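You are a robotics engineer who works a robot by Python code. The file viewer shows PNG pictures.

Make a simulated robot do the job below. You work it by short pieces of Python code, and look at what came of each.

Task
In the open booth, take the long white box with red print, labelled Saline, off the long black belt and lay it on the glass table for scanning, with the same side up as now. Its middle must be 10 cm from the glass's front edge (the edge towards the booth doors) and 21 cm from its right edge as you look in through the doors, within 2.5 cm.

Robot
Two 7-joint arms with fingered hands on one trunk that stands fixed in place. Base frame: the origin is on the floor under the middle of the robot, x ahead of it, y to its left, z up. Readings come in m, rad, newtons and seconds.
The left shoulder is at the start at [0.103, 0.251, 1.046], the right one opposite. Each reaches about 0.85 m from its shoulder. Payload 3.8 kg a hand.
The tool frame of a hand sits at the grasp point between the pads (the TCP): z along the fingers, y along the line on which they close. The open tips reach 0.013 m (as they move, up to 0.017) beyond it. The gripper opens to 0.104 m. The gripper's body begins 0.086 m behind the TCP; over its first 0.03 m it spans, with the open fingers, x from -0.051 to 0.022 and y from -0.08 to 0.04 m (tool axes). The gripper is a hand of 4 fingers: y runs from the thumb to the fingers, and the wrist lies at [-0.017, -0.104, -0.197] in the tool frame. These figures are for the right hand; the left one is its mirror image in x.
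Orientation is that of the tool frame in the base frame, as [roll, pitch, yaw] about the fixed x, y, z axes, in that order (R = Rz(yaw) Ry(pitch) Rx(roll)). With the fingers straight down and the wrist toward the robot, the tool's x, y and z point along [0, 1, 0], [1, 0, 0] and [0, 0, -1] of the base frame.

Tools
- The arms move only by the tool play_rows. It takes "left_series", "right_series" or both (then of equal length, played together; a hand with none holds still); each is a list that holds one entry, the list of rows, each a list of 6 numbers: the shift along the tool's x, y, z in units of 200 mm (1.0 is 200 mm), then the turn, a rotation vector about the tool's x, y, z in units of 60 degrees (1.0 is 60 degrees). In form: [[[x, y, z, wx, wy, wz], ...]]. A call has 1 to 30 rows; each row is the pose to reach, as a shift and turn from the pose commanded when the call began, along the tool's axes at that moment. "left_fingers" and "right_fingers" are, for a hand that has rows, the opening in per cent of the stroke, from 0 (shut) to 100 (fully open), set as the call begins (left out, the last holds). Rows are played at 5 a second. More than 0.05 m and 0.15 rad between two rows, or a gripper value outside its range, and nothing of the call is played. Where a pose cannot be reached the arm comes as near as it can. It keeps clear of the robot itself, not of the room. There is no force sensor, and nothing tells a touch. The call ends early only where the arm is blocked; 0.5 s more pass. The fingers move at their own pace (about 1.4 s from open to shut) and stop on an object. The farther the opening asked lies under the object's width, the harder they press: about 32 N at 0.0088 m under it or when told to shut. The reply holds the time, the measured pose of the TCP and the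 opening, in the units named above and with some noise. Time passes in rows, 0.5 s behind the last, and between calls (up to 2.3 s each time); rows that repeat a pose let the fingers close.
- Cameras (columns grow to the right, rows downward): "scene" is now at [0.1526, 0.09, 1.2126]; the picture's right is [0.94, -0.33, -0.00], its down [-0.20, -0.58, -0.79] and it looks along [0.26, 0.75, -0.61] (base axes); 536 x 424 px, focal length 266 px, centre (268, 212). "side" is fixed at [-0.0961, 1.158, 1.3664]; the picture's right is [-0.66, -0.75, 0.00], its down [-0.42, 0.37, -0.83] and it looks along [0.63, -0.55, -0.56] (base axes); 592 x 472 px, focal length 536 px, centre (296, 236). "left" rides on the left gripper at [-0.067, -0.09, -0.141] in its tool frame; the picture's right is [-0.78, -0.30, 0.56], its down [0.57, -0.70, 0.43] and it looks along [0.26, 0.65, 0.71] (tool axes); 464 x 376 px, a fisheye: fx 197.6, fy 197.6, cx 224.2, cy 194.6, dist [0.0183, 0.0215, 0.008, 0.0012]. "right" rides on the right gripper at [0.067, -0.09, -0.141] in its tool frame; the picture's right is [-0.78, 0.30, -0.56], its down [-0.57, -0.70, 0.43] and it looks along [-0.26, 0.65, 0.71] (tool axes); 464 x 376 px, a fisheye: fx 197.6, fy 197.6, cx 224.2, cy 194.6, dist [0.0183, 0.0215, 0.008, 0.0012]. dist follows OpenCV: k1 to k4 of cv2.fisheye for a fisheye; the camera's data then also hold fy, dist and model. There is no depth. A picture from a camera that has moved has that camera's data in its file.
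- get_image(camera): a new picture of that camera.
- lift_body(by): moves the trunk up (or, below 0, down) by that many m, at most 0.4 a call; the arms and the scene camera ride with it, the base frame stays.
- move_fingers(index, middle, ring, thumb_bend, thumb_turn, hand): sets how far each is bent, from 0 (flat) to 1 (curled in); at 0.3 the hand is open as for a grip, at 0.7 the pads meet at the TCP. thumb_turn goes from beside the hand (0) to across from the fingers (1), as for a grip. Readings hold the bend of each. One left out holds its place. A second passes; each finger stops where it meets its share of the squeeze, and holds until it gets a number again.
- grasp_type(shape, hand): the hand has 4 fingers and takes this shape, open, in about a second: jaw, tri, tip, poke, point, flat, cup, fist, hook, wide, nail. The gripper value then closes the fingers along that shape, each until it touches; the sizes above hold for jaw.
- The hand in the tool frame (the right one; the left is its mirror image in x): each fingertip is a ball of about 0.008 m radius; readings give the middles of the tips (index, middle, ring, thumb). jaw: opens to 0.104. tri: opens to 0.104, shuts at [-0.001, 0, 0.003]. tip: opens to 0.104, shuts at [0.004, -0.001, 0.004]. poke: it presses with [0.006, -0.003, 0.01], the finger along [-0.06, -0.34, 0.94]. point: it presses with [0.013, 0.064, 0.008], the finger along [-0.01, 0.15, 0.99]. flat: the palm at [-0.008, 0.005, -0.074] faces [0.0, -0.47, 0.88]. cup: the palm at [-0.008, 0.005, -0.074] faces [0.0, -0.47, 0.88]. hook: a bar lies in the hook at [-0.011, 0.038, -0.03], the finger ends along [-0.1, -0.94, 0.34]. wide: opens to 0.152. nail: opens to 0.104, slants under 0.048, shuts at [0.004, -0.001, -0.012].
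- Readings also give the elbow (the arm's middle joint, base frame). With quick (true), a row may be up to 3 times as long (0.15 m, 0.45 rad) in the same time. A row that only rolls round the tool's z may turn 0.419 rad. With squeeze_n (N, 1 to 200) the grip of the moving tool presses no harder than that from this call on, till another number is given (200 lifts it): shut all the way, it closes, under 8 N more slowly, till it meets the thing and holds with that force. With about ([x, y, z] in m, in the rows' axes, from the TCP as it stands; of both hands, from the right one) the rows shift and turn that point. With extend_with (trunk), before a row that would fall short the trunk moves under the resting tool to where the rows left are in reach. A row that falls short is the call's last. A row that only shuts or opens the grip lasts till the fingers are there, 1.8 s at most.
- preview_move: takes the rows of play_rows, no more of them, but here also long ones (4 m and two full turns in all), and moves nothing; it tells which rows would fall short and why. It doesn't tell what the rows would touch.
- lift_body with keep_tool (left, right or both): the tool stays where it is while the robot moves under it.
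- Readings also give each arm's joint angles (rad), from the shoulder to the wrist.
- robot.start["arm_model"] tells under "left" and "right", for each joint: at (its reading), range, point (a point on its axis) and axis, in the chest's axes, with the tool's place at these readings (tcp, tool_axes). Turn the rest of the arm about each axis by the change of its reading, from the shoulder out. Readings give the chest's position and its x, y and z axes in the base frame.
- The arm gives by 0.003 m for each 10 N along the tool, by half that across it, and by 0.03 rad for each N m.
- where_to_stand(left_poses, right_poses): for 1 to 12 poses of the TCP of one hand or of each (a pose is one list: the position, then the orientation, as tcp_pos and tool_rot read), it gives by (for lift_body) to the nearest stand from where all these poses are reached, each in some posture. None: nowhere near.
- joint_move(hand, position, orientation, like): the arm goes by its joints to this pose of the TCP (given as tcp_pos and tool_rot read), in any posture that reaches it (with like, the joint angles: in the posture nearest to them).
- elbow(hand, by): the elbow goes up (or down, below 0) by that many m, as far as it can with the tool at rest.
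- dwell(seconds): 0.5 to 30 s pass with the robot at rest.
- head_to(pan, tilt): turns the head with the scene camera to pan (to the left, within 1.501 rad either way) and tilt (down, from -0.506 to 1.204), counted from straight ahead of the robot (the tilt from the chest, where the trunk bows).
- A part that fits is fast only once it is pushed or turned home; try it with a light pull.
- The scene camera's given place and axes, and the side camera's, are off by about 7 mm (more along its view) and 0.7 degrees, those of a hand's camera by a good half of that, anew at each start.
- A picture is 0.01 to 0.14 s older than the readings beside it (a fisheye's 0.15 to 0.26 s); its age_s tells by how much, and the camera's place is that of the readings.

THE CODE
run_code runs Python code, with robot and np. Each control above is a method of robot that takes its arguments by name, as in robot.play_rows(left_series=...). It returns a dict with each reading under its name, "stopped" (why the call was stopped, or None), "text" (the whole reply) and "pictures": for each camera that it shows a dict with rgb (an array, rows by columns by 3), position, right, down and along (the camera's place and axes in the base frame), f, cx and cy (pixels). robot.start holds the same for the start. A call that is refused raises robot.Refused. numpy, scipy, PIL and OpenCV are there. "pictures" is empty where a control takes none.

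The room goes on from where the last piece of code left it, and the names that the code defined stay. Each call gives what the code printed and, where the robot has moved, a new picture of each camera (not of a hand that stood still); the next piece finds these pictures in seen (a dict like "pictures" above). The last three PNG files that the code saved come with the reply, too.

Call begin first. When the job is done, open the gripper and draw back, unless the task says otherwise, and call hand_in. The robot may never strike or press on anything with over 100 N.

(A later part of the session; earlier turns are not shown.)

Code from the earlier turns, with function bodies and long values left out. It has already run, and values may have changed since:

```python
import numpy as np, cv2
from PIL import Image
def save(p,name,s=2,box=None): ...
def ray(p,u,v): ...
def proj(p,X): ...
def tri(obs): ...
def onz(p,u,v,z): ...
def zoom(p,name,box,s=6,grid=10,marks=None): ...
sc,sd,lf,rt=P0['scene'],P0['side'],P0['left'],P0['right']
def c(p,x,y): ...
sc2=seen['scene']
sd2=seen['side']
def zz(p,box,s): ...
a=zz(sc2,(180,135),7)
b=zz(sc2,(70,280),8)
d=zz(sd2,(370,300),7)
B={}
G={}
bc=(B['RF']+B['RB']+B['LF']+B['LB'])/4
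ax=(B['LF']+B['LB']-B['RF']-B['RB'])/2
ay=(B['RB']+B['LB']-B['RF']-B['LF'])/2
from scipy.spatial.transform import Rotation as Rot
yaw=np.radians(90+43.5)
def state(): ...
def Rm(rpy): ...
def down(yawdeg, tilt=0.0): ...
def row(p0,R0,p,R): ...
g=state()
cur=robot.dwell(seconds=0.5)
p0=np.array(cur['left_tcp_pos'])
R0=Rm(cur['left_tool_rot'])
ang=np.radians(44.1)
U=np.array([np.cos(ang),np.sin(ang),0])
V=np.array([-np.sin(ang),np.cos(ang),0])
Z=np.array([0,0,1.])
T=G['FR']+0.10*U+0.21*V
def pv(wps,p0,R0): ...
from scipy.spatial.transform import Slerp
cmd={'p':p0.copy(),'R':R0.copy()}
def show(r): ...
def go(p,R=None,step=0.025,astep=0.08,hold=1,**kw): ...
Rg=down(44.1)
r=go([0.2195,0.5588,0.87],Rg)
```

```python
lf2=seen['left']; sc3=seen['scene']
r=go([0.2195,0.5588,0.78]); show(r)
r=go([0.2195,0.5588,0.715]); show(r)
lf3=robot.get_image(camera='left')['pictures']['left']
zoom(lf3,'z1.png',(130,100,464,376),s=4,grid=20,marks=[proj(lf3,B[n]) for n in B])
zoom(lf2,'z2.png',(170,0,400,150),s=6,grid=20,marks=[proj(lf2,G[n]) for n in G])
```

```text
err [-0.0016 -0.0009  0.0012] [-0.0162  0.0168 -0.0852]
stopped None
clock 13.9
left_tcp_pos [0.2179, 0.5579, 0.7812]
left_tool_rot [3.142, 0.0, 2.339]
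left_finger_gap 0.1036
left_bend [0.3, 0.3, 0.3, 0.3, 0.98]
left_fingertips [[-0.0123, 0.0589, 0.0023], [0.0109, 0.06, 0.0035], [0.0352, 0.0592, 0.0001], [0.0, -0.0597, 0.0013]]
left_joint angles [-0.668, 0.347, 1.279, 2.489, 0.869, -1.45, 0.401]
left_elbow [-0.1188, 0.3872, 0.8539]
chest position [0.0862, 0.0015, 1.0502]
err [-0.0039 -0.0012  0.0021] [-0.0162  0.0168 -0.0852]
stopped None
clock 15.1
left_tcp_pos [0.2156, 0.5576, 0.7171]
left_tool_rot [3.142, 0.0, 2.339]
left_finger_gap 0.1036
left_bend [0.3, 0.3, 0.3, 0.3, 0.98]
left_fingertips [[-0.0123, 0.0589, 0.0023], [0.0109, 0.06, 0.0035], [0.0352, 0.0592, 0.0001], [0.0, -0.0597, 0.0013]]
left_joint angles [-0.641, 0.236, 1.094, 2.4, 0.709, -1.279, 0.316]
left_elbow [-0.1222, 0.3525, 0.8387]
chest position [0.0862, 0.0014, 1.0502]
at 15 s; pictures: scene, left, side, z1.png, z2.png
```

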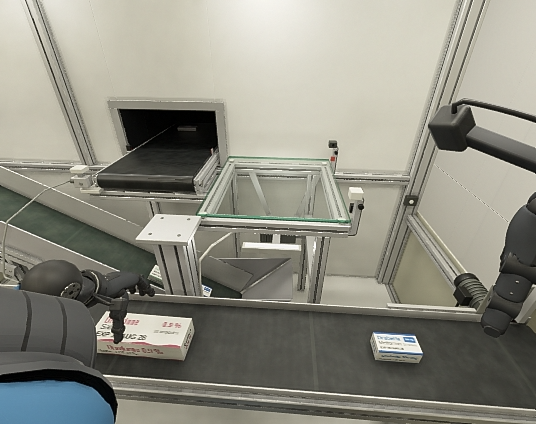

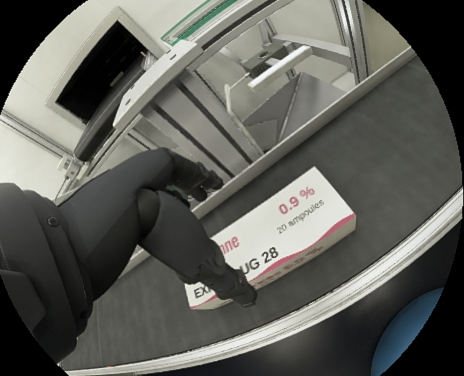

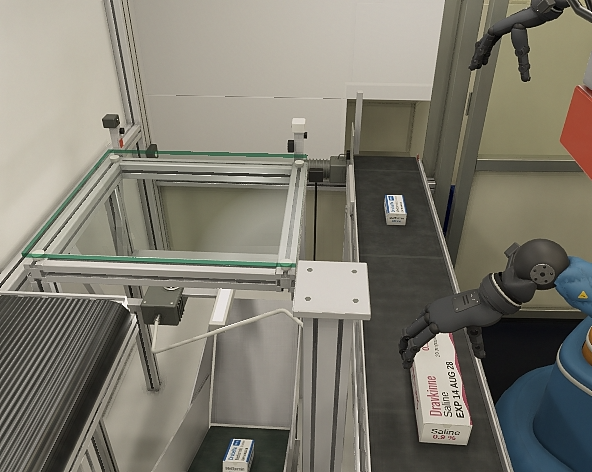

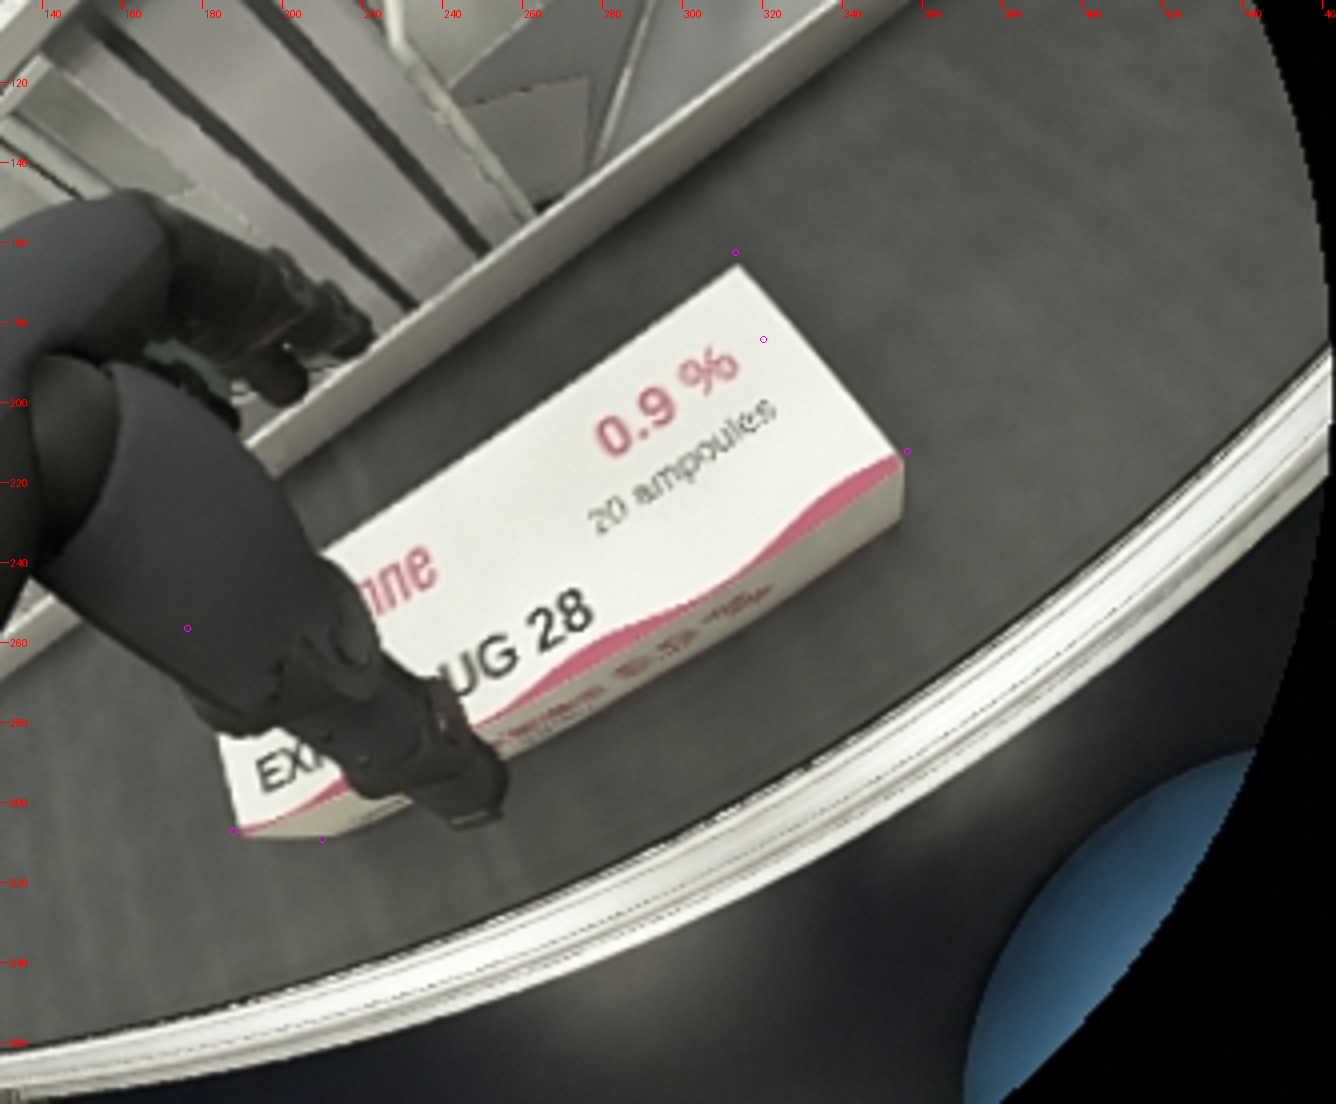

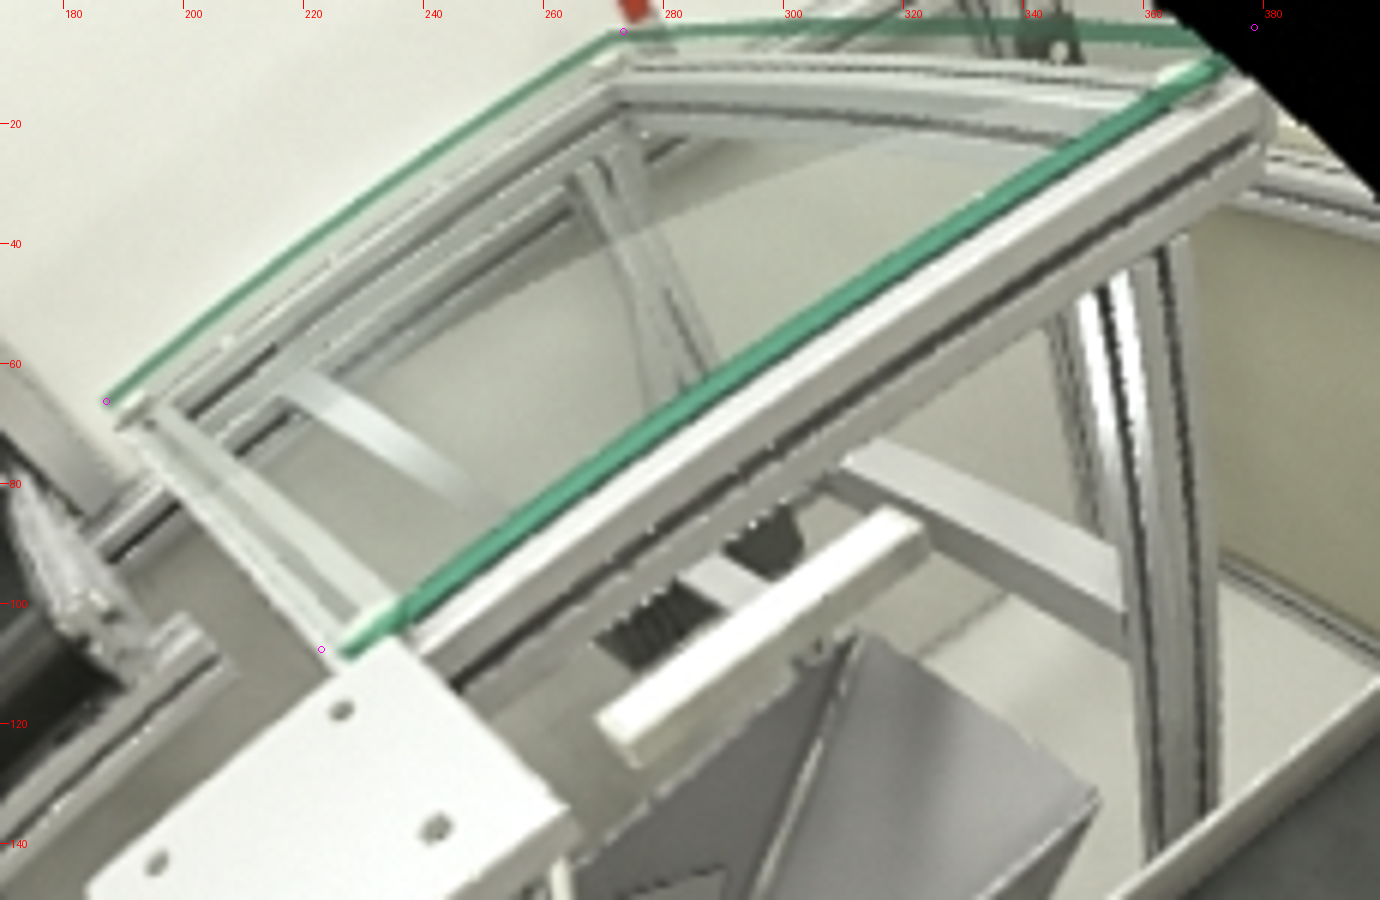

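```python
e=zz(lf3,(130,100),4)
for n,o in {'RF':[e(904,458),d(565,197),c(lf,836,714)],'RB':[e(738,264),d(279,181),c(lf,757,692)],
 'LF':[e(238,836),d(718,877),c(lf,745,933)],'LFb':[e(330,838),d(680,1016)],'RFb':[e(903,518),b(910,646)]}.items():
    X,er=tri(o);print(n,X,er,'uv',X@U,X@V)
for n,xy in {'RF':(904,458),'RB':(738,264),'LF':(238,836)}.items():
    X=onz(*e(*xy),0.666);print(n,X,X@U,X@V)
print('bc uv',bc@U,bc@V)
def sync(r):
    cmd['p']=np.array(r['left_tcp_pos'])
sync(r)
r=go([0.2195,0.558,0.68],step=0.015); show(r)
print('tcp uv',np.array(r['left_tcp_pos'])@U,np.array(r['left_tcp_pos'])@V)
```

```text
RF [0.2683 0.4542 0.6662] [0.0025, 0.0015, 0.0013] uv 0.508768592066474 0.13948386577673497
RB [0.3229 0.5069 0.665 ] [0.0032, 0.002, 0.0013] uv 0.5845866854357928 0.13929616635410208
LF [0.1204 0.6094 0.6678] [0.0028, 0.0006, 0.0033] uv 0.5105292349565914 0.35386087813115763
LFb [0.1177 0.6098 0.6202] [0.0014, 0.0014] uv 0.5088815377203584 0.35606008196334943
RFb [0.2633 0.4545 0.6198] [0.0013, 0.0013] uv 0.50537741457441 0.14309883814239097
RF [0.266  0.4553 0.666 ] 0.5079054831142048 0.14182583656040956
RB [0.3185 0.5065 0.666 ] 0.5812196311941744 0.14203770248062772
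LF [0.1167 0.6108 0.666 ] 0.5088848864792007 0.35738505940630716
bc uv 0.5464678575823616 0.24851225189015116
err [0.0027 0.0008 0.0002] [-0.0648 -0.0154 -0.0852]
stopped None
clock 16.4
left_tcp_pos [0.2222, 0.5588, 0.6802]
left_tool_rot [-3.141, 0.001, 2.339]
left_finger_gap 0.1036
left_bend [0.3, 0.3, 0.3, 0.3, 0.98]
left_fingertips [[-0.0123, 0.0589, 0.0023], [0.0109, 0.06, 0.0035], [0.0352, 0.0592, 0.0001], [0.0, -0.0597, 0.0013]]
left_joint angles [-0.63, 0.216, 0.986, 2.328, 0.621, -1.176, 0.312]
left_elbow [-0.1215, 0.3422, 0.8317]
chest position [0.0862, 0.0014, 1.05]
tcp uv 0.5484437340987658 0.24665715178725764
at 16 s; pictures: scene, left, side
```

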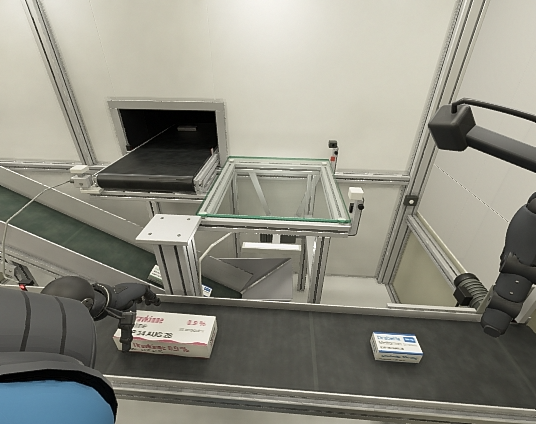

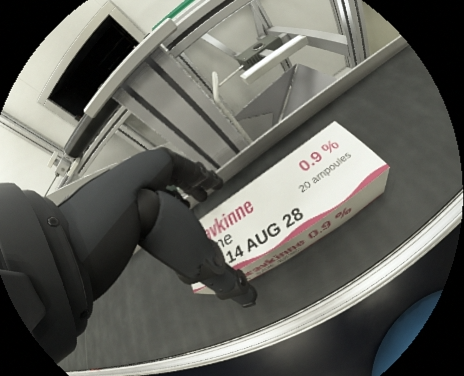

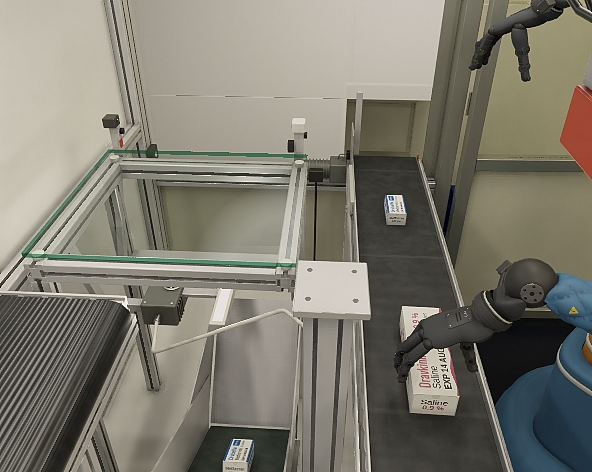

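```python
A1=dict(seen)
r=robot.dwell(seconds=1.5)
sd4=robot.get_image(camera='side')['pictures']['side']
sc4=robot.get_image(camera='scene')['pictures']['scene']
lf4=robot.get_image(camera='left')['pictures']['left']
df=np.abs(sd4['rgb'].astype(int)-A1['side']['rgb'].astype(int)).max(2)
print('changed px',(df>40).sum())
zoom(sd4,'z1.png',(370,280,520,450),s=7)
zoom(sc4,'z2.png',(90,280,250,390),s=8)
zoom(lf4,'z3.png',(150,90,430,340),s=5,grid=20)
show(r)
```

```text
changed px 71
stopped None
clock 17.9
left_tcp_pos [0.2222, 0.5588, 0.6804]
left_tool_rot [3.141, 0.001, 2.34]
left_finger_gap 0.1036
left_bend [0.3, 0.3, 0.3, 0.3, 0.98]
left_fingertips [[-0.0123, 0.0589, 0.0023], [0.0109, 0.06, 0.0035], [0.0352, 0.0592, 0.0001], [0.0, -0.0597, 0.0013]]
left_joint angles [-0.63, 0.216, 0.988, 2.328, 0.621, -1.178, 0.312]
left_elbow [-0.1215, 0.3422, 0.8317]
chest position [0.0864, 0.0014, 1.0499]
at 18 s; pictures: scene, side, z1.png, z2.png, z3.png
```

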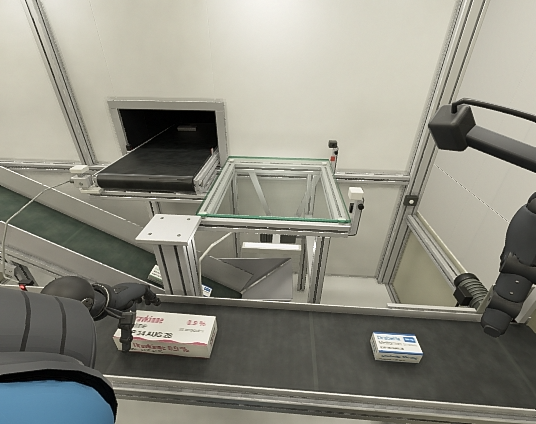

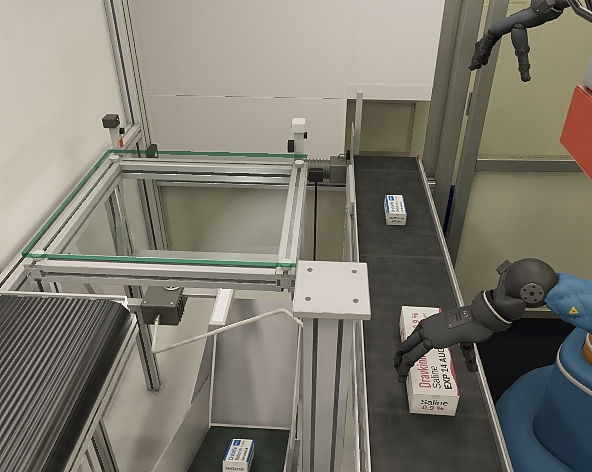

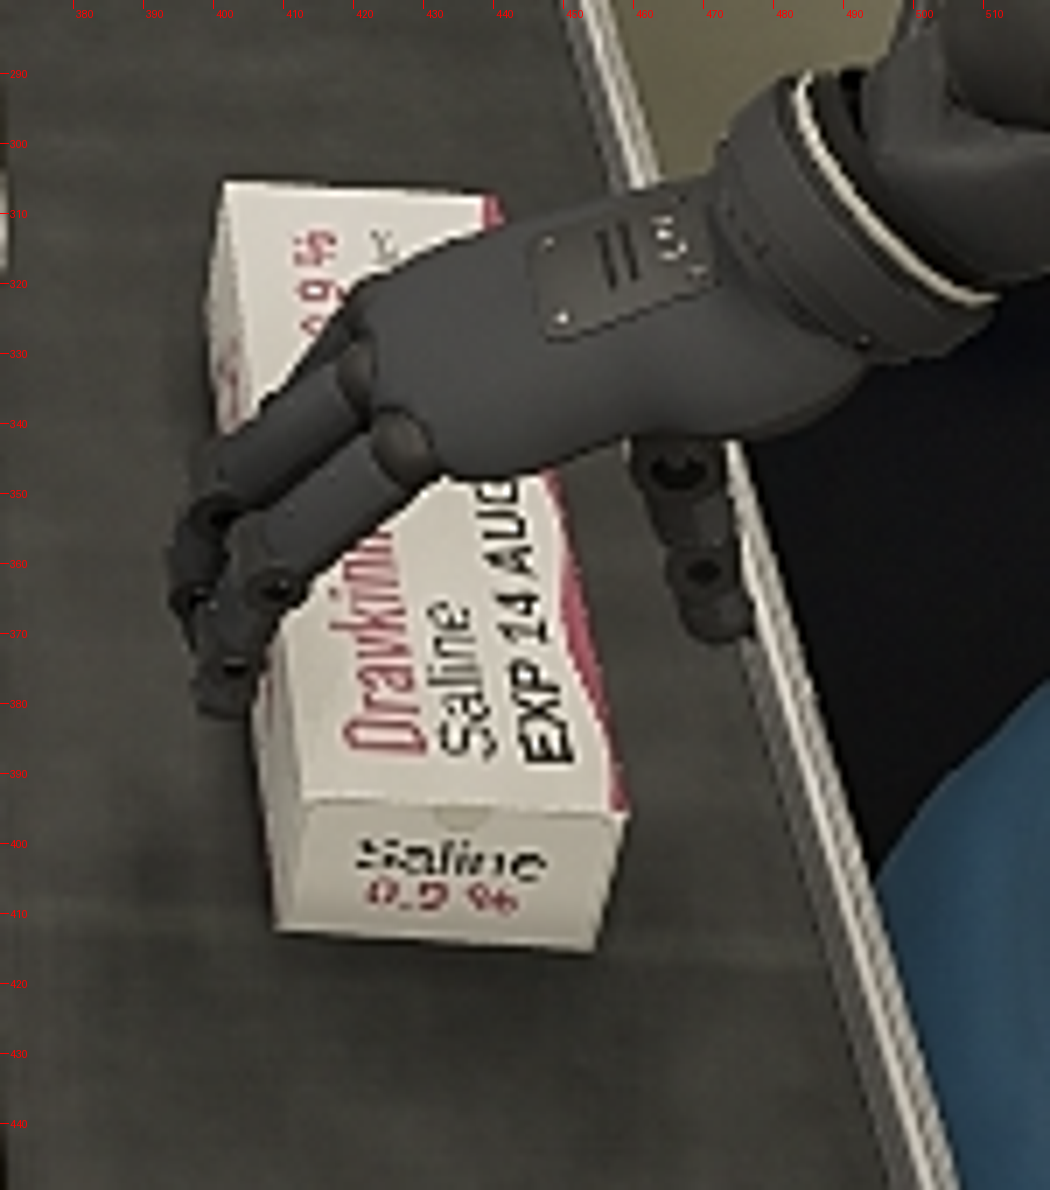

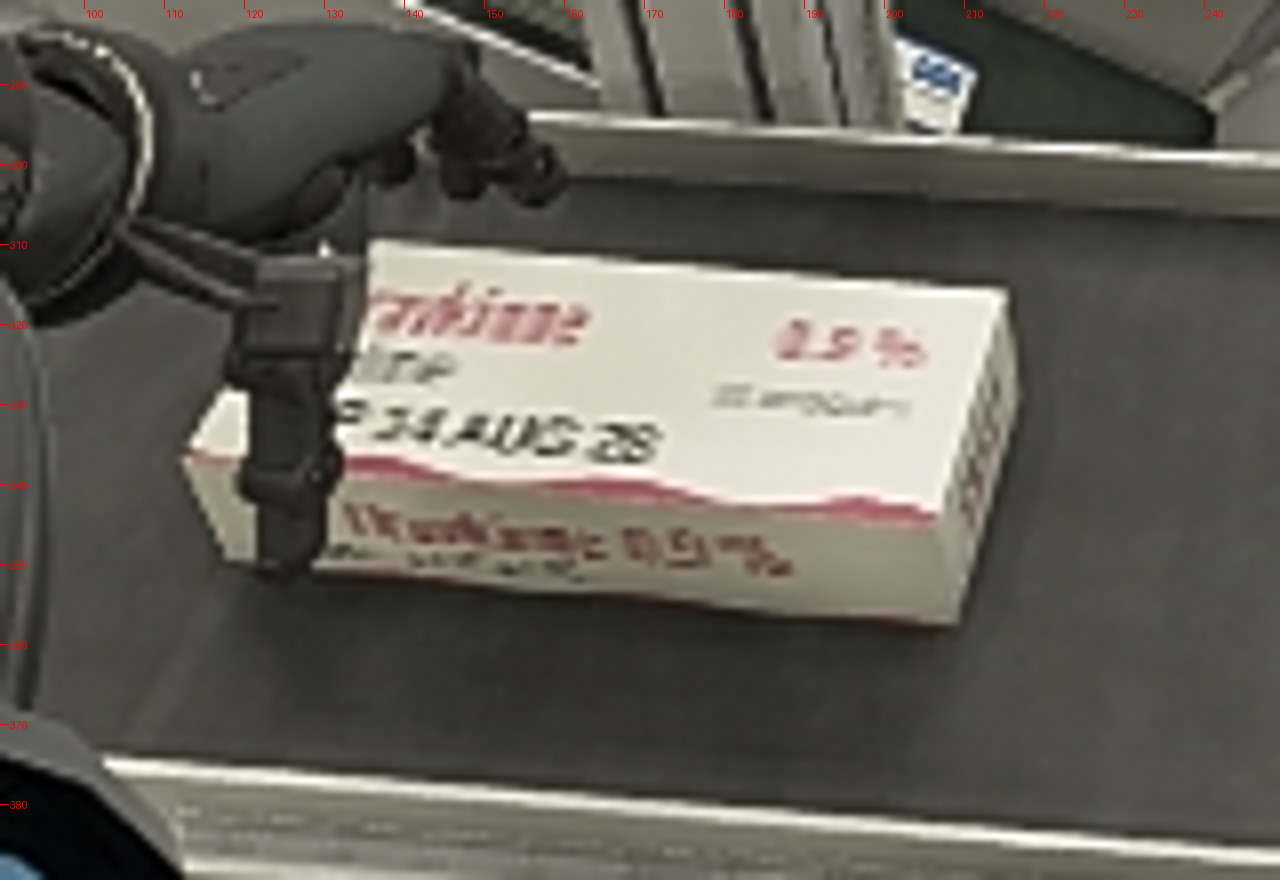

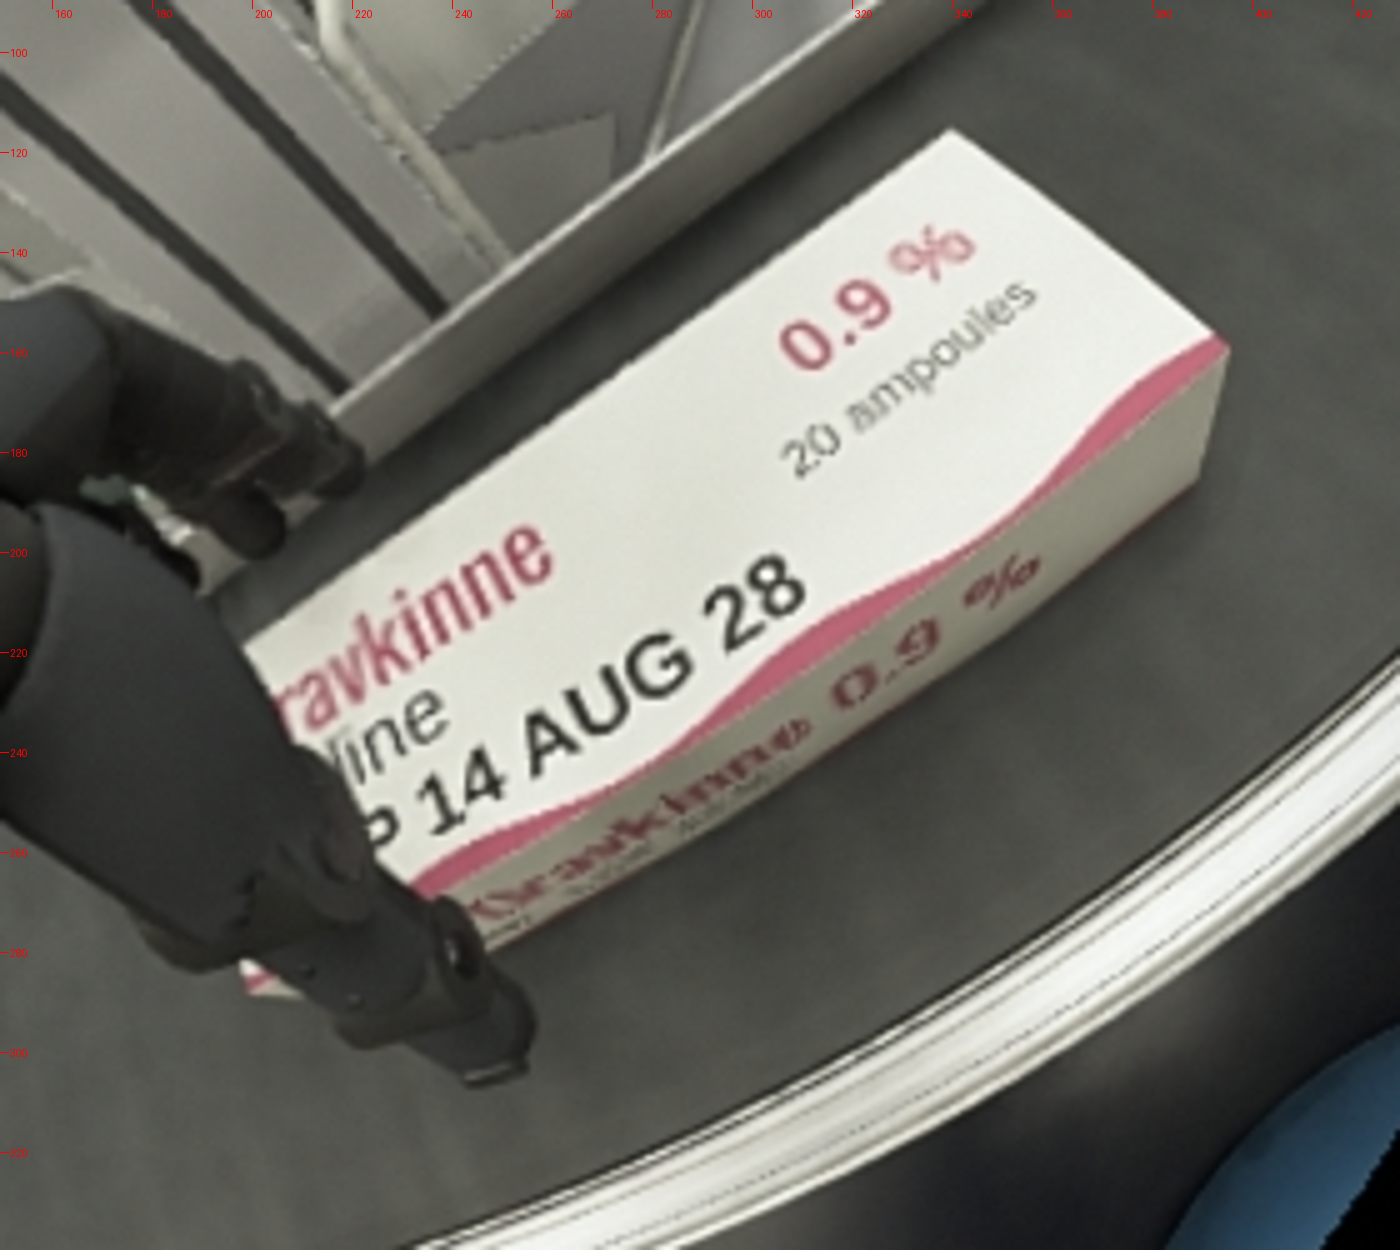

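```python
d=zz(sd4,(370,280),7); b=zz(sc4,(90,280),8); e=zz(lf4,(150,90),5)
B2={}
for n,o in {'RF':[e(1229,346),d(500,197),b(940,524)],'RB':[e(951,127),d(223,181),b(1006,288)],
 'LF':[e(246,993),d(630,812),b(182,455)],'LFb':[d(592,951),b(228,562)],'RFb':[e(1197,485),b(958,627)]}.items():
    X,er=tri(o);B2[n]=X;print(n,X,er,'uv',round(X@U,4),round(X@V,4))
B2['LB']=onz(*d(303,800),B2['LF'][2]);print(B2['LB'],B2['LB']@U,B2['LB']@V)
bc2=(B2['RF']+B2['RB']+B2['LF']+B2['LB'])/4
ax=(B2['LF']+B2['LB']-B2['RF']-B2['RB'])/2
print(bc2,bc2@U,bc2@V,np.degrees(np.arctan2(ax[1],ax[0]))-90,np.linalg.norm(ax))
sync(r)
r=go(cmd['p']+[0,0,0.02],step=0.015)
sync(r)
Rg=down(np.degrees(np.arctan2(ax[1],ax[0]))-90)
r=go([bc2[0],bc2[1],0.70],Rg,step=0.015); show(r)
print('tcp uv',np.array(r['left_tcp_pos'])@U,np.array(r['left_tcp_pos'])@V)
```

```text
RF [0.3116 0.422  0.6669] [0.0014, 0.003, 0.0016] uv 0.5174 0.0862
RB [0.3663 0.4745 0.6665] [0.0022, 0.0037, 0.0022] uv 0.5932 0.0858
LF [0.1625 0.5768 0.6687] [0.0031, 0.0024, 0.0039] uv 0.5181 0.3011
LFb [0.1609 0.5788 0.6212] [0.0036, 0.0036] uv 0.5184 0.3037
RFb [0.3095 0.4217 0.6174] [0.0005, 0.0005] uv 0.5157 0.0875
[0.2171 0.6312 0.6687] 0.5951520336899214 0.302211013700795
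[0.2644 0.5261 0.6677] 0.5559662545150698 0.19382341814342796 43.76076611896866 0.2156858537897424
err [ 0.0001 -0.0002 -0.0008] [-0.0175 -0.0643 -0.0279]
err [0.0001 0.0008 0.0011] [-0.0177 -0.0642  0.3114]
stopped None
clock 19.9
left_tcp_pos [0.2645, 0.5269, 0.7011]
left_tool_rot [3.141, 0.001, 2.34]
left_finger_gap 0.1036
left_bend [0.3, 0.3, 0.3, 0.3, 0.98]
left_fingertips [[-0.0123, 0.0589, 0.0023], [0.0109, 0.06, 0.0035], [0.0352, 0.0592, 0.0001], [0.0, -0.0597, 0.0013]]
left_joint angles [-0.532, 0.279, 0.888, 2.438, 0.497, -1.347, 0.454]
left_elbow [-0.0907, 0.3635, 0.8125]
chest position [0.0866, 0.0013, 1.0499]
tcp uv 0.5566208582828539 0.19431181159275704
at 20 s; pictures: scene, left, side
```

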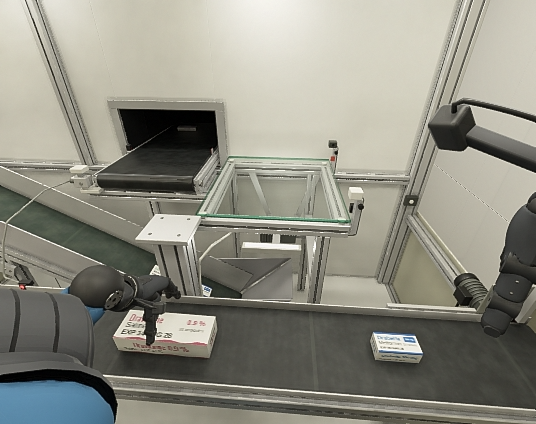

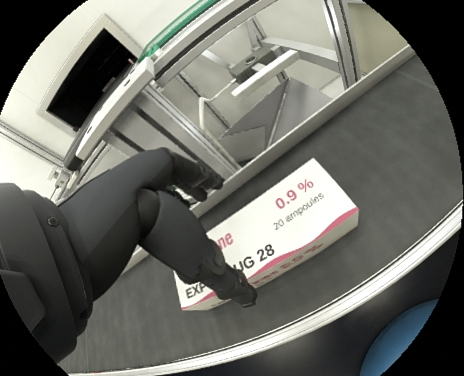

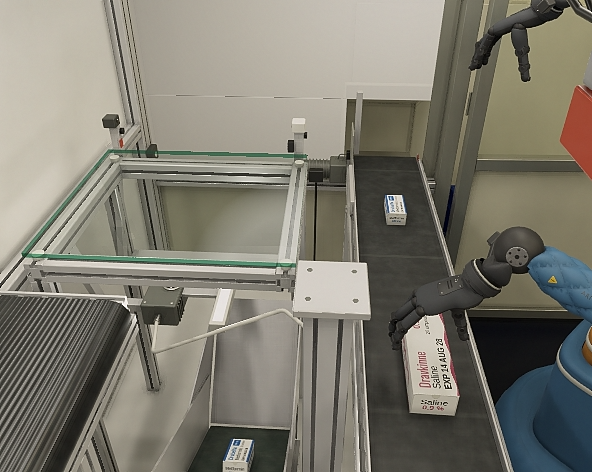

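```python
X=onz(*b(900,195),0.619); print('back rail foot u',X@U, 'finger outer u',bc2@U+0.075)
assert X@U>bc2@U+0.085
sync(r)
r=go([bc2[0],bc2[1],0.67],step=0.012)
sync(r)
r=go([bc2[0],bc2[1],0.644],step=0.01); show(r)
print('tcp uv',np.array(r['left_tcp_pos'])@U,np.array(r['left_tcp_pos'])@V)
```

```text
back rail foot u 0.6609079664273533 finger outer u 0.6309662545150697
err [-0.0007 -0.0008 -0.0005] [-0.0177 -0.0642  0.3114]
err [-0.0004 -0.0016 -0.0005] [0.0648 0.0152 0.1967]
stopped None
clock 22.4
left_tcp_pos [0.264, 0.5245, 0.6435]
left_tool_rot [3.141, -0.001, 2.338]
left_finger_gap 0.1036
left_bend [0.3, 0.3, 0.3, 0.3, 0.98]
left_fingertips [[-0.0123, 0.0589, 0.0023], [0.0109, 0.06, 0.0035], [0.0352, 0.0592, 0.0001], [0.0, -0.0597, 0.0013]]
left_joint angles [-0.52, 0.202, 0.778, 2.314, 0.393, -1.178, 0.405]
left_elbow [-0.0948, 0.3371, 0.8025]
chest position [0.0865, 0.0013, 1.0499]
tcp uv 0.5545916044221507 0.1929362648764215
at 22 s; pictures: scene, left, side
```

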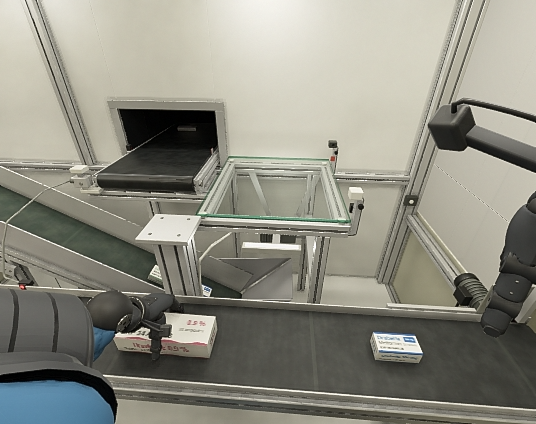

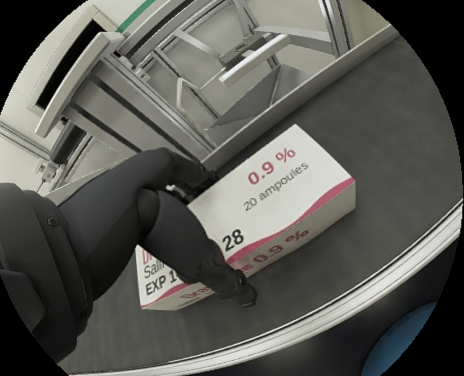

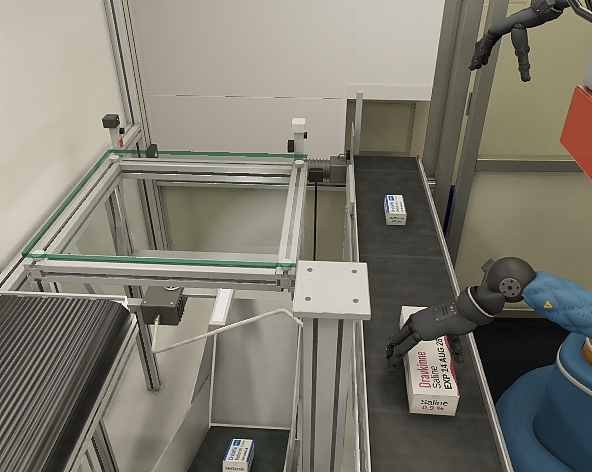

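```python
r=robot.play_rows(left_series=[[[0,0,0,0,0,0]]*8],left_fingers=0,squeeze_n=16)
show(r); grip=r
```

```text
stopped None
clock 25.2
left_tcp_pos [0.2646, 0.5253, 0.6441]
left_tool_rot [3.141, 0.002, 2.338]
left_finger_gap 0.0746
left_bend [0.45, 0.45, 0.45, 0.38, 0.99]
left_fingertips [[-0.0102, 0.0393, 0.004], [0.0113, 0.0388, 0.0043], [0.0327, 0.0397, 0.0003], [-0.0001, -0.0462, 0.0033]]
left_joint angles [-0.522, 0.201, 0.778, 2.316, 0.391, -1.176, 0.405]
left_elbow [-0.0933, 0.3374, 0.8034]
chest position [0.0864, 0.0011, 1.05]
at 25 s; pictures: scene, left, side
```

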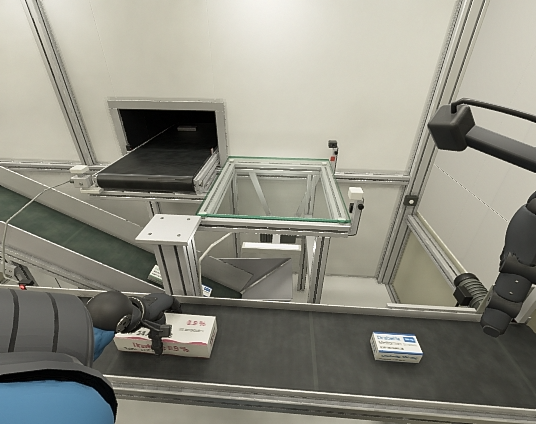

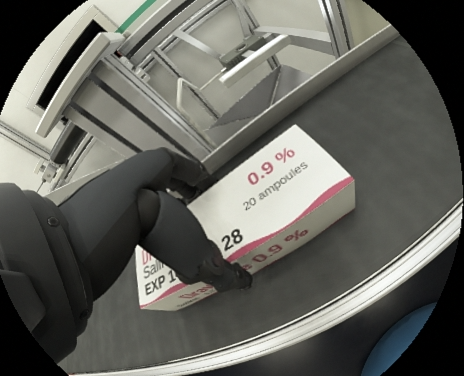

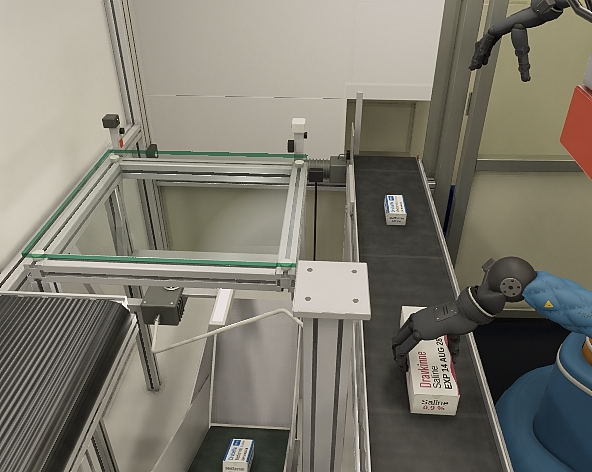

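```python
Gp=dict(seen)
sync(r)
r=go(cmd['p']+[0,0,0.03],step=0.008,hold=3); show(r)
lf5=robot.get_image(camera='left')['pictures']['left']
W=np.hstack([Gp['left']['rgb'][90:340,110:390],lf5['rgb'][90:340,110:390]])
Image.fromarray(W).resize((1680,750),Image.BICUBIC).save('z1.png')
```

```text
err [-0.0015 -0.0014 -0.0003] [-0.1045  0.0261  0.1967]
stopped None
clock 26.9
left_tcp_pos [0.2631, 0.5239, 0.6738]
left_tool_rot [-3.14, 0.001, 2.338]
left_finger_gap 0.0719
left_bend [0.46, 0.45, 0.45, 0.39, 0.99]
left_fingertips [[-0.0102, 0.0374, 0.0045], [0.0113, 0.0388, 0.0043], [0.0327, 0.0397, 0.0003], [-0.0004, -0.0455, 0.0024]]
left_joint angles [-0.532, 0.234, 0.833, 2.393, 0.442, -1.269, 0.429]
left_elbow [-0.0924, 0.3465, 0.809]
chest position [0.0866, 0.0015, 1.0499]
at 27 s; pictures: scene, left, side, z1.png
```

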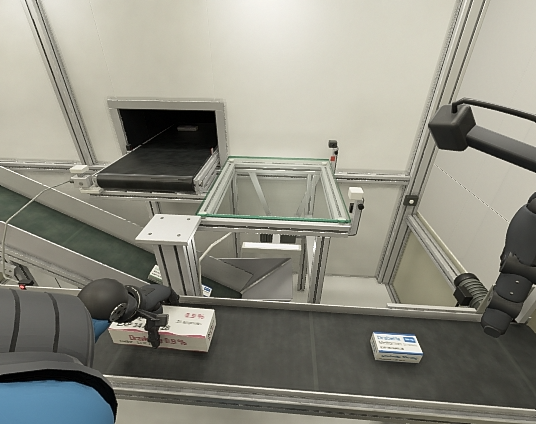

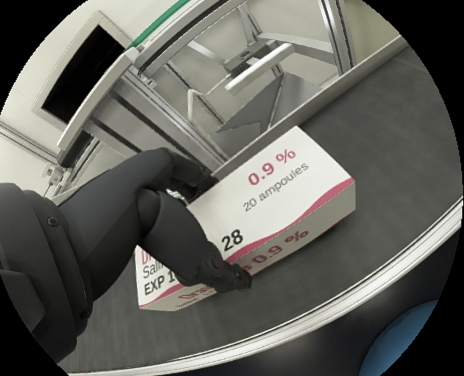

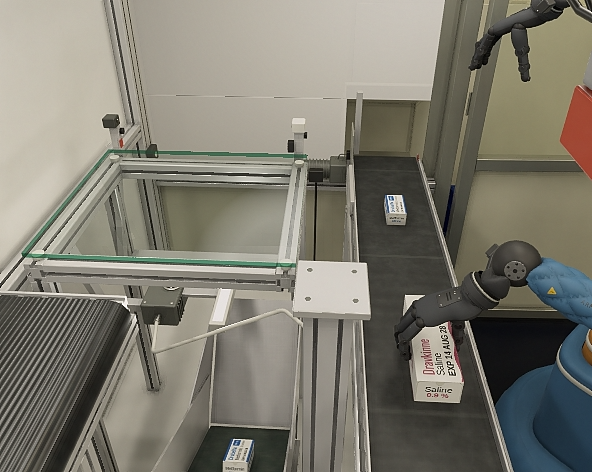

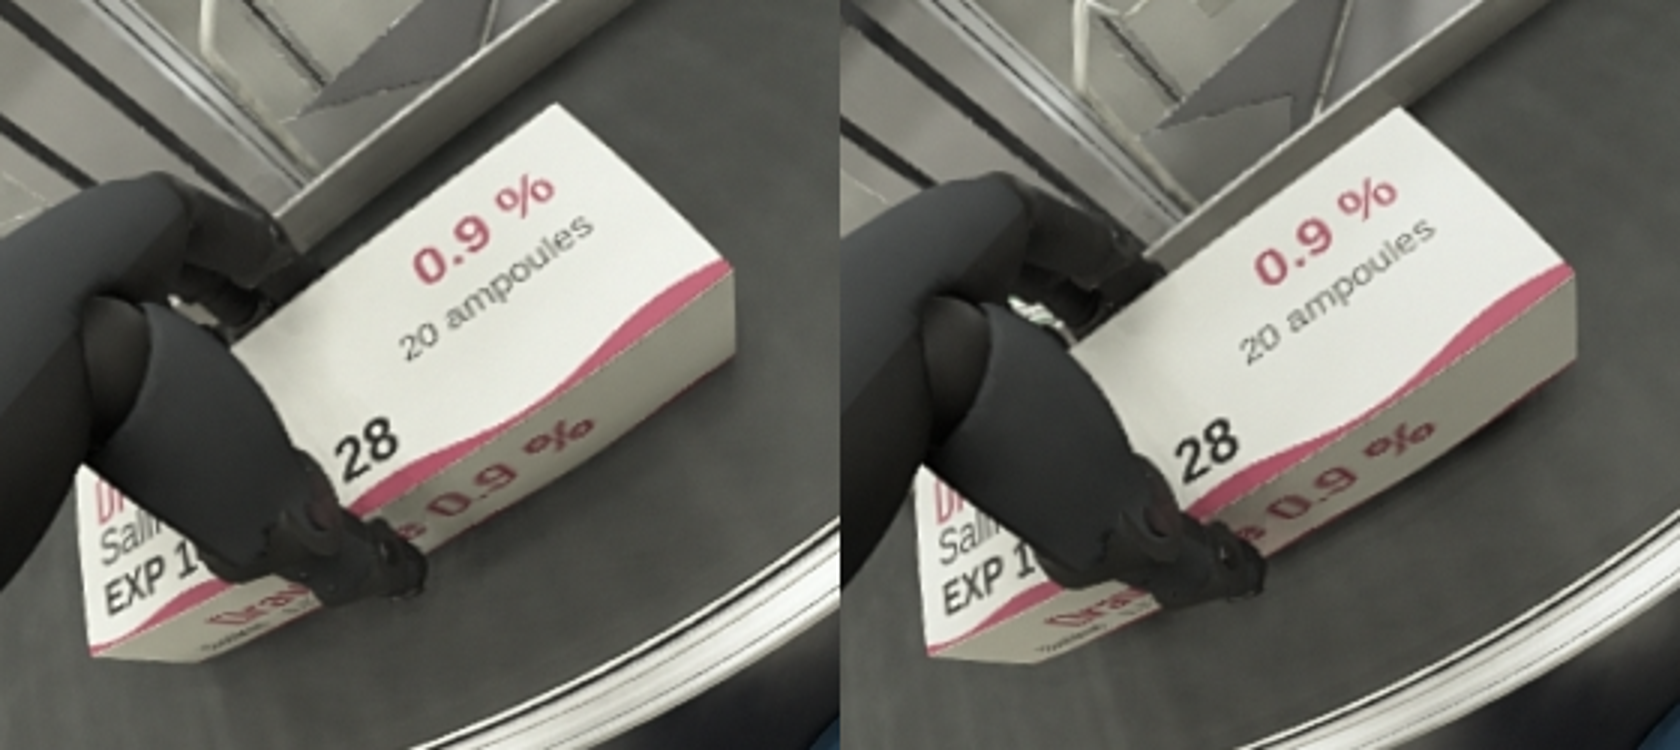

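```python
sync(r)
def uv(u,v,z): return u*U+v*V+z*Z
print('T uv',T@U,T@V,'FR uv',G['FR']@U,G['FR']@V)
R1=cmd['R']
print('straight up')
pv([(uv(0.556,0.193,z),R1) for z in (0.72,0.76,0.80,0.84,0.88,0.92)]+[(uv(0.73,0.08,0.92),R1),(uv(T@U,T@V,0.92),R1),(uv(T@U,T@V,0.85),R1)],cmd['p'],R1)
print('via left')
pv([(uv(0.56,0.24,0.72),R1)]+[(uv(0.56,0.26,z),R1) for z in (0.76,0.80,0.84,0.88,0.92)]+[(uv(0.66,0.2,0.92),R1),(uv(T@U,T@V,0.92),R1),(uv(T@U,T@V,0.85),R1)],cmd['p'],R1)
```

```text
T uv 0.9047690079297719 -0.04004945838801597 FR uv 0.8047690079297718 -0.250049458388016
straight up
left hand would fall short: row 2, 3, 4, 5, 6, 7 (row 2: joint 4 at its end (1 is at the shoulder); short by 0.016 m and 0.0 rad; another posture of the arm reaches the last pose; with extend_with the robot looks for a place from which the rows are in reach)
left fingertips at the last pose, as now bent (base frame): [[0.714, 0.623, 0.846], [0.7, 0.639, 0.846], [0.685, 0.654, 0.85], [0.646, 0.571, 0.847]]
via left
every row is in reach
left fingertips at the last pose, as now bent (base frame): [[0.714, 0.623, 0.846], [0.7, 0.639, 0.846], [0.685, 0.654, 0.85], [0.646, 0.571, 0.847]]
at 27 s; pictures: scene, side
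```

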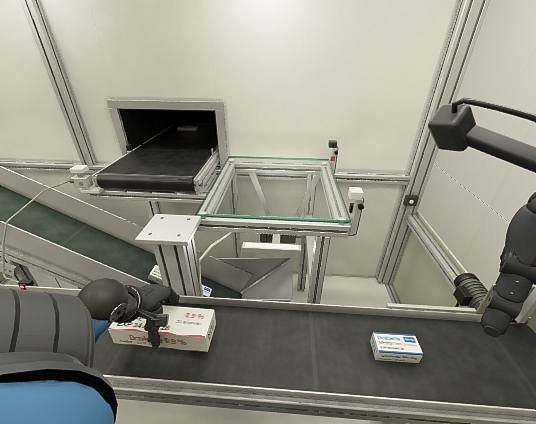

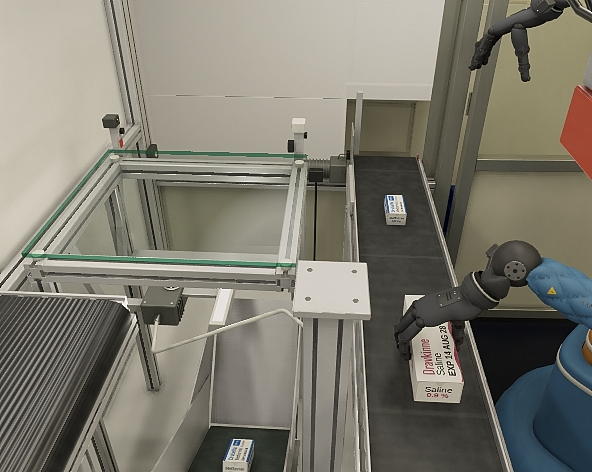

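```python
r=go(uv(0.56,0.26,0.74),step=0.02); sync(r)
if not r['stopped']:
    r=go(uv(0.56,0.26,0.92),step=0.02); sync(r)
show(r)
```

```text
err [0.0008 0.0034 0.0007] [-0.1856  0.0274  0.3685]
err [ 0.0011 -0.0034 -0.0021] [-0.0236  0.0244  0.3687]
stopped None
clock 31.7
left_tcp_pos [0.2223, 0.573, 0.9179]
left_tool_rot [-3.141, 0.0, 2.341]
left_finger_gap 0.0722
left_bend [0.46, 0.46, 0.46, 0.39, 0.99]
left_fingertips [[-0.0102, 0.0374, 0.0045], [0.0106, 0.0395, 0.004], [0.0336, 0.0389, 0.0011], [0.0007, -0.047, 0.0037]]
left_joint angles [-0.73, 0.689, 1.74, 2.433, 1.257, -1.772, 0.55]
left_elbow [-0.0864, 0.4772, 0.9174]
chest position [0.0866, 0.002, 1.0498]
at 32 s; pictures: scene, left, side
```

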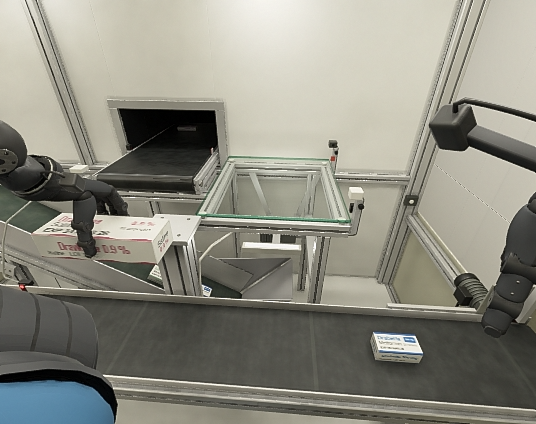

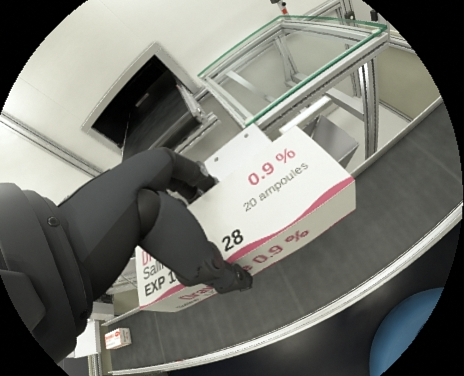

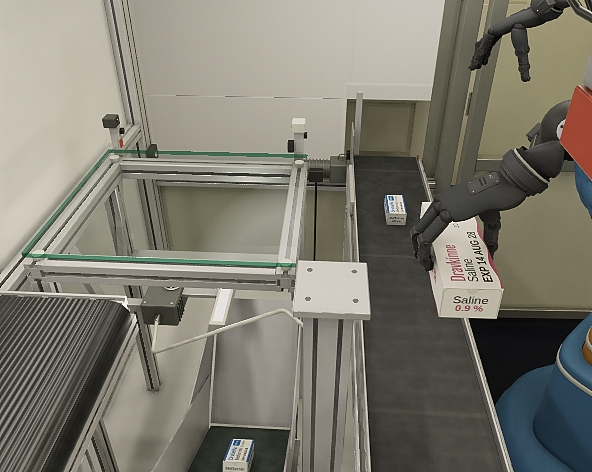

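```python
H1=dict(seen)
r=go(uv(0.66,0.2,0.92),step=0.02); sync(r); print(r['left_elbow'])
if not r['stopped']:
    r=go(uv(0.78,0.05,0.92),step=0.02); sync(r)
show(r); el=np.array(r['left_elbow']); print('elbow uv',el@U,el@V)
```

```text
err [0.0002 0.0028 0.0031] [-0.1061 -0.0551  0.3686]
[-0.0135, 0.5462, 0.9686]
err [-0.      0.0005 -0.0035] [-0.1046  0.026   0.254 ]
stopped None
clock 37.3
left_tcp_pos [0.5253, 0.5792, 0.9165]
left_tool_rot [-3.14, 0.001, 2.339]
left_finger_gap 0.0728
left_bend [0.46, 0.45, 0.45, 0.39, 0.99]
left_fingertips [[-0.0102, 0.0374, 0.0045], [0.0114, 0.0386, 0.0043], [0.033, 0.0396, 0.0007], [0.0002, -0.0461, 0.004]]
left_joint angles [-0.787, 1.616, 1.222, 1.813, 1.084, -1.435, 1.044]
left_elbow [0.1465, 0.5704, 1.0558]
chest position [0.0894, 0.0021, 1.0467]
elbow uv 0.5021541617985633 0.3076680155433489
at 37 s; pictures: scene, left, side
```

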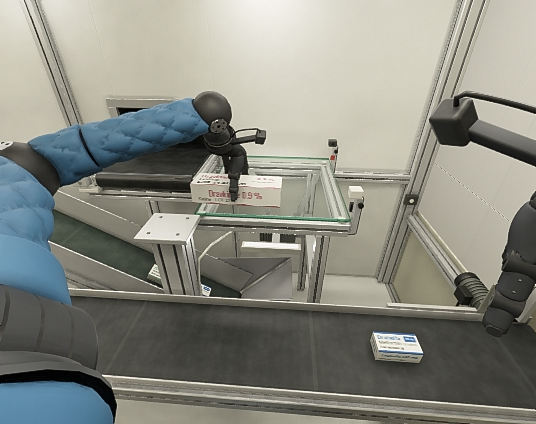

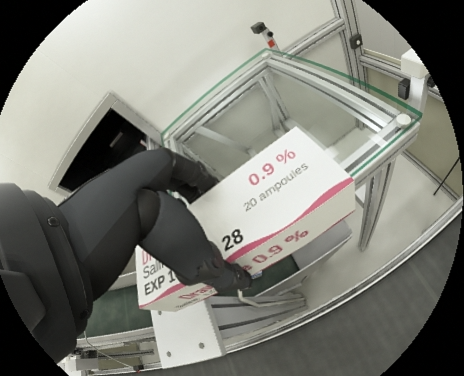

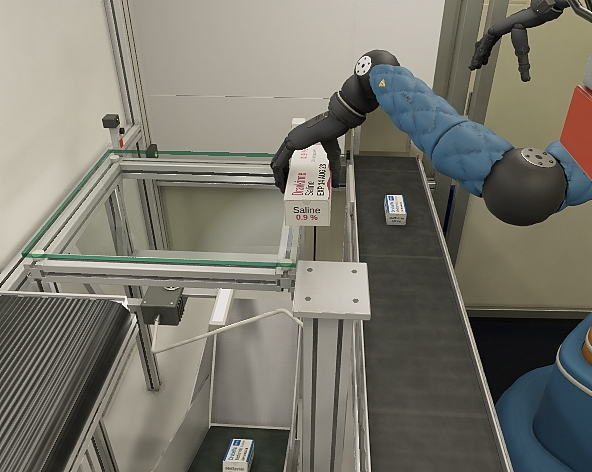

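```python
H2=dict(seen)
r=go(uv(T@U+0.003,T@V,0.90),step=0.02); sync(r); show(r)
lf6=robot.get_image(camera='left')['pictures']['left']
zoom(H2['left'],'z1.png',(230,20,440,180),s=7,grid=20,marks=[proj(H2['left'],G[n]) for n in G])
zoom(lf6,'z2.png',(230,40,464,260),s=6,grid=20,marks=[proj(lf6,G[n]) for n in G])
zoom(sd2,'z3.png',(10,130,330,300),s=5,grid=20,marks=[proj(sd2,G[n]) for n in G])
```

```text
err [-0.0023 -0.001   0.0019] [-0.0575 -0.0229  0.1968]
stopped None
clock 40.9
left_tcp_pos [0.6775, 0.602, 0.9019]
left_tool_rot [3.142, 0.001, 2.338]
left_finger_gap 0.0724
left_bend [0.45, 0.45, 0.45, 0.39, 0.99]
left_fingertips [[-0.0102, 0.0374, 0.0045], [0.0114, 0.0386, 0.0043], [0.033, 0.0396, 0.0007], [-0.0001, -0.0457, 0.0031]]
left_joint angles [-0.953, 2.145, 1.037, 1.052, 1.356, -1.061, 0.906]
left_elbow [0.2877, 0.5058, 1.1141]
chest position [0.088, 0.0017, 1.0545]
at 41 s; pictures: scene, left, side, z1.png, z2.png, z3.png
```

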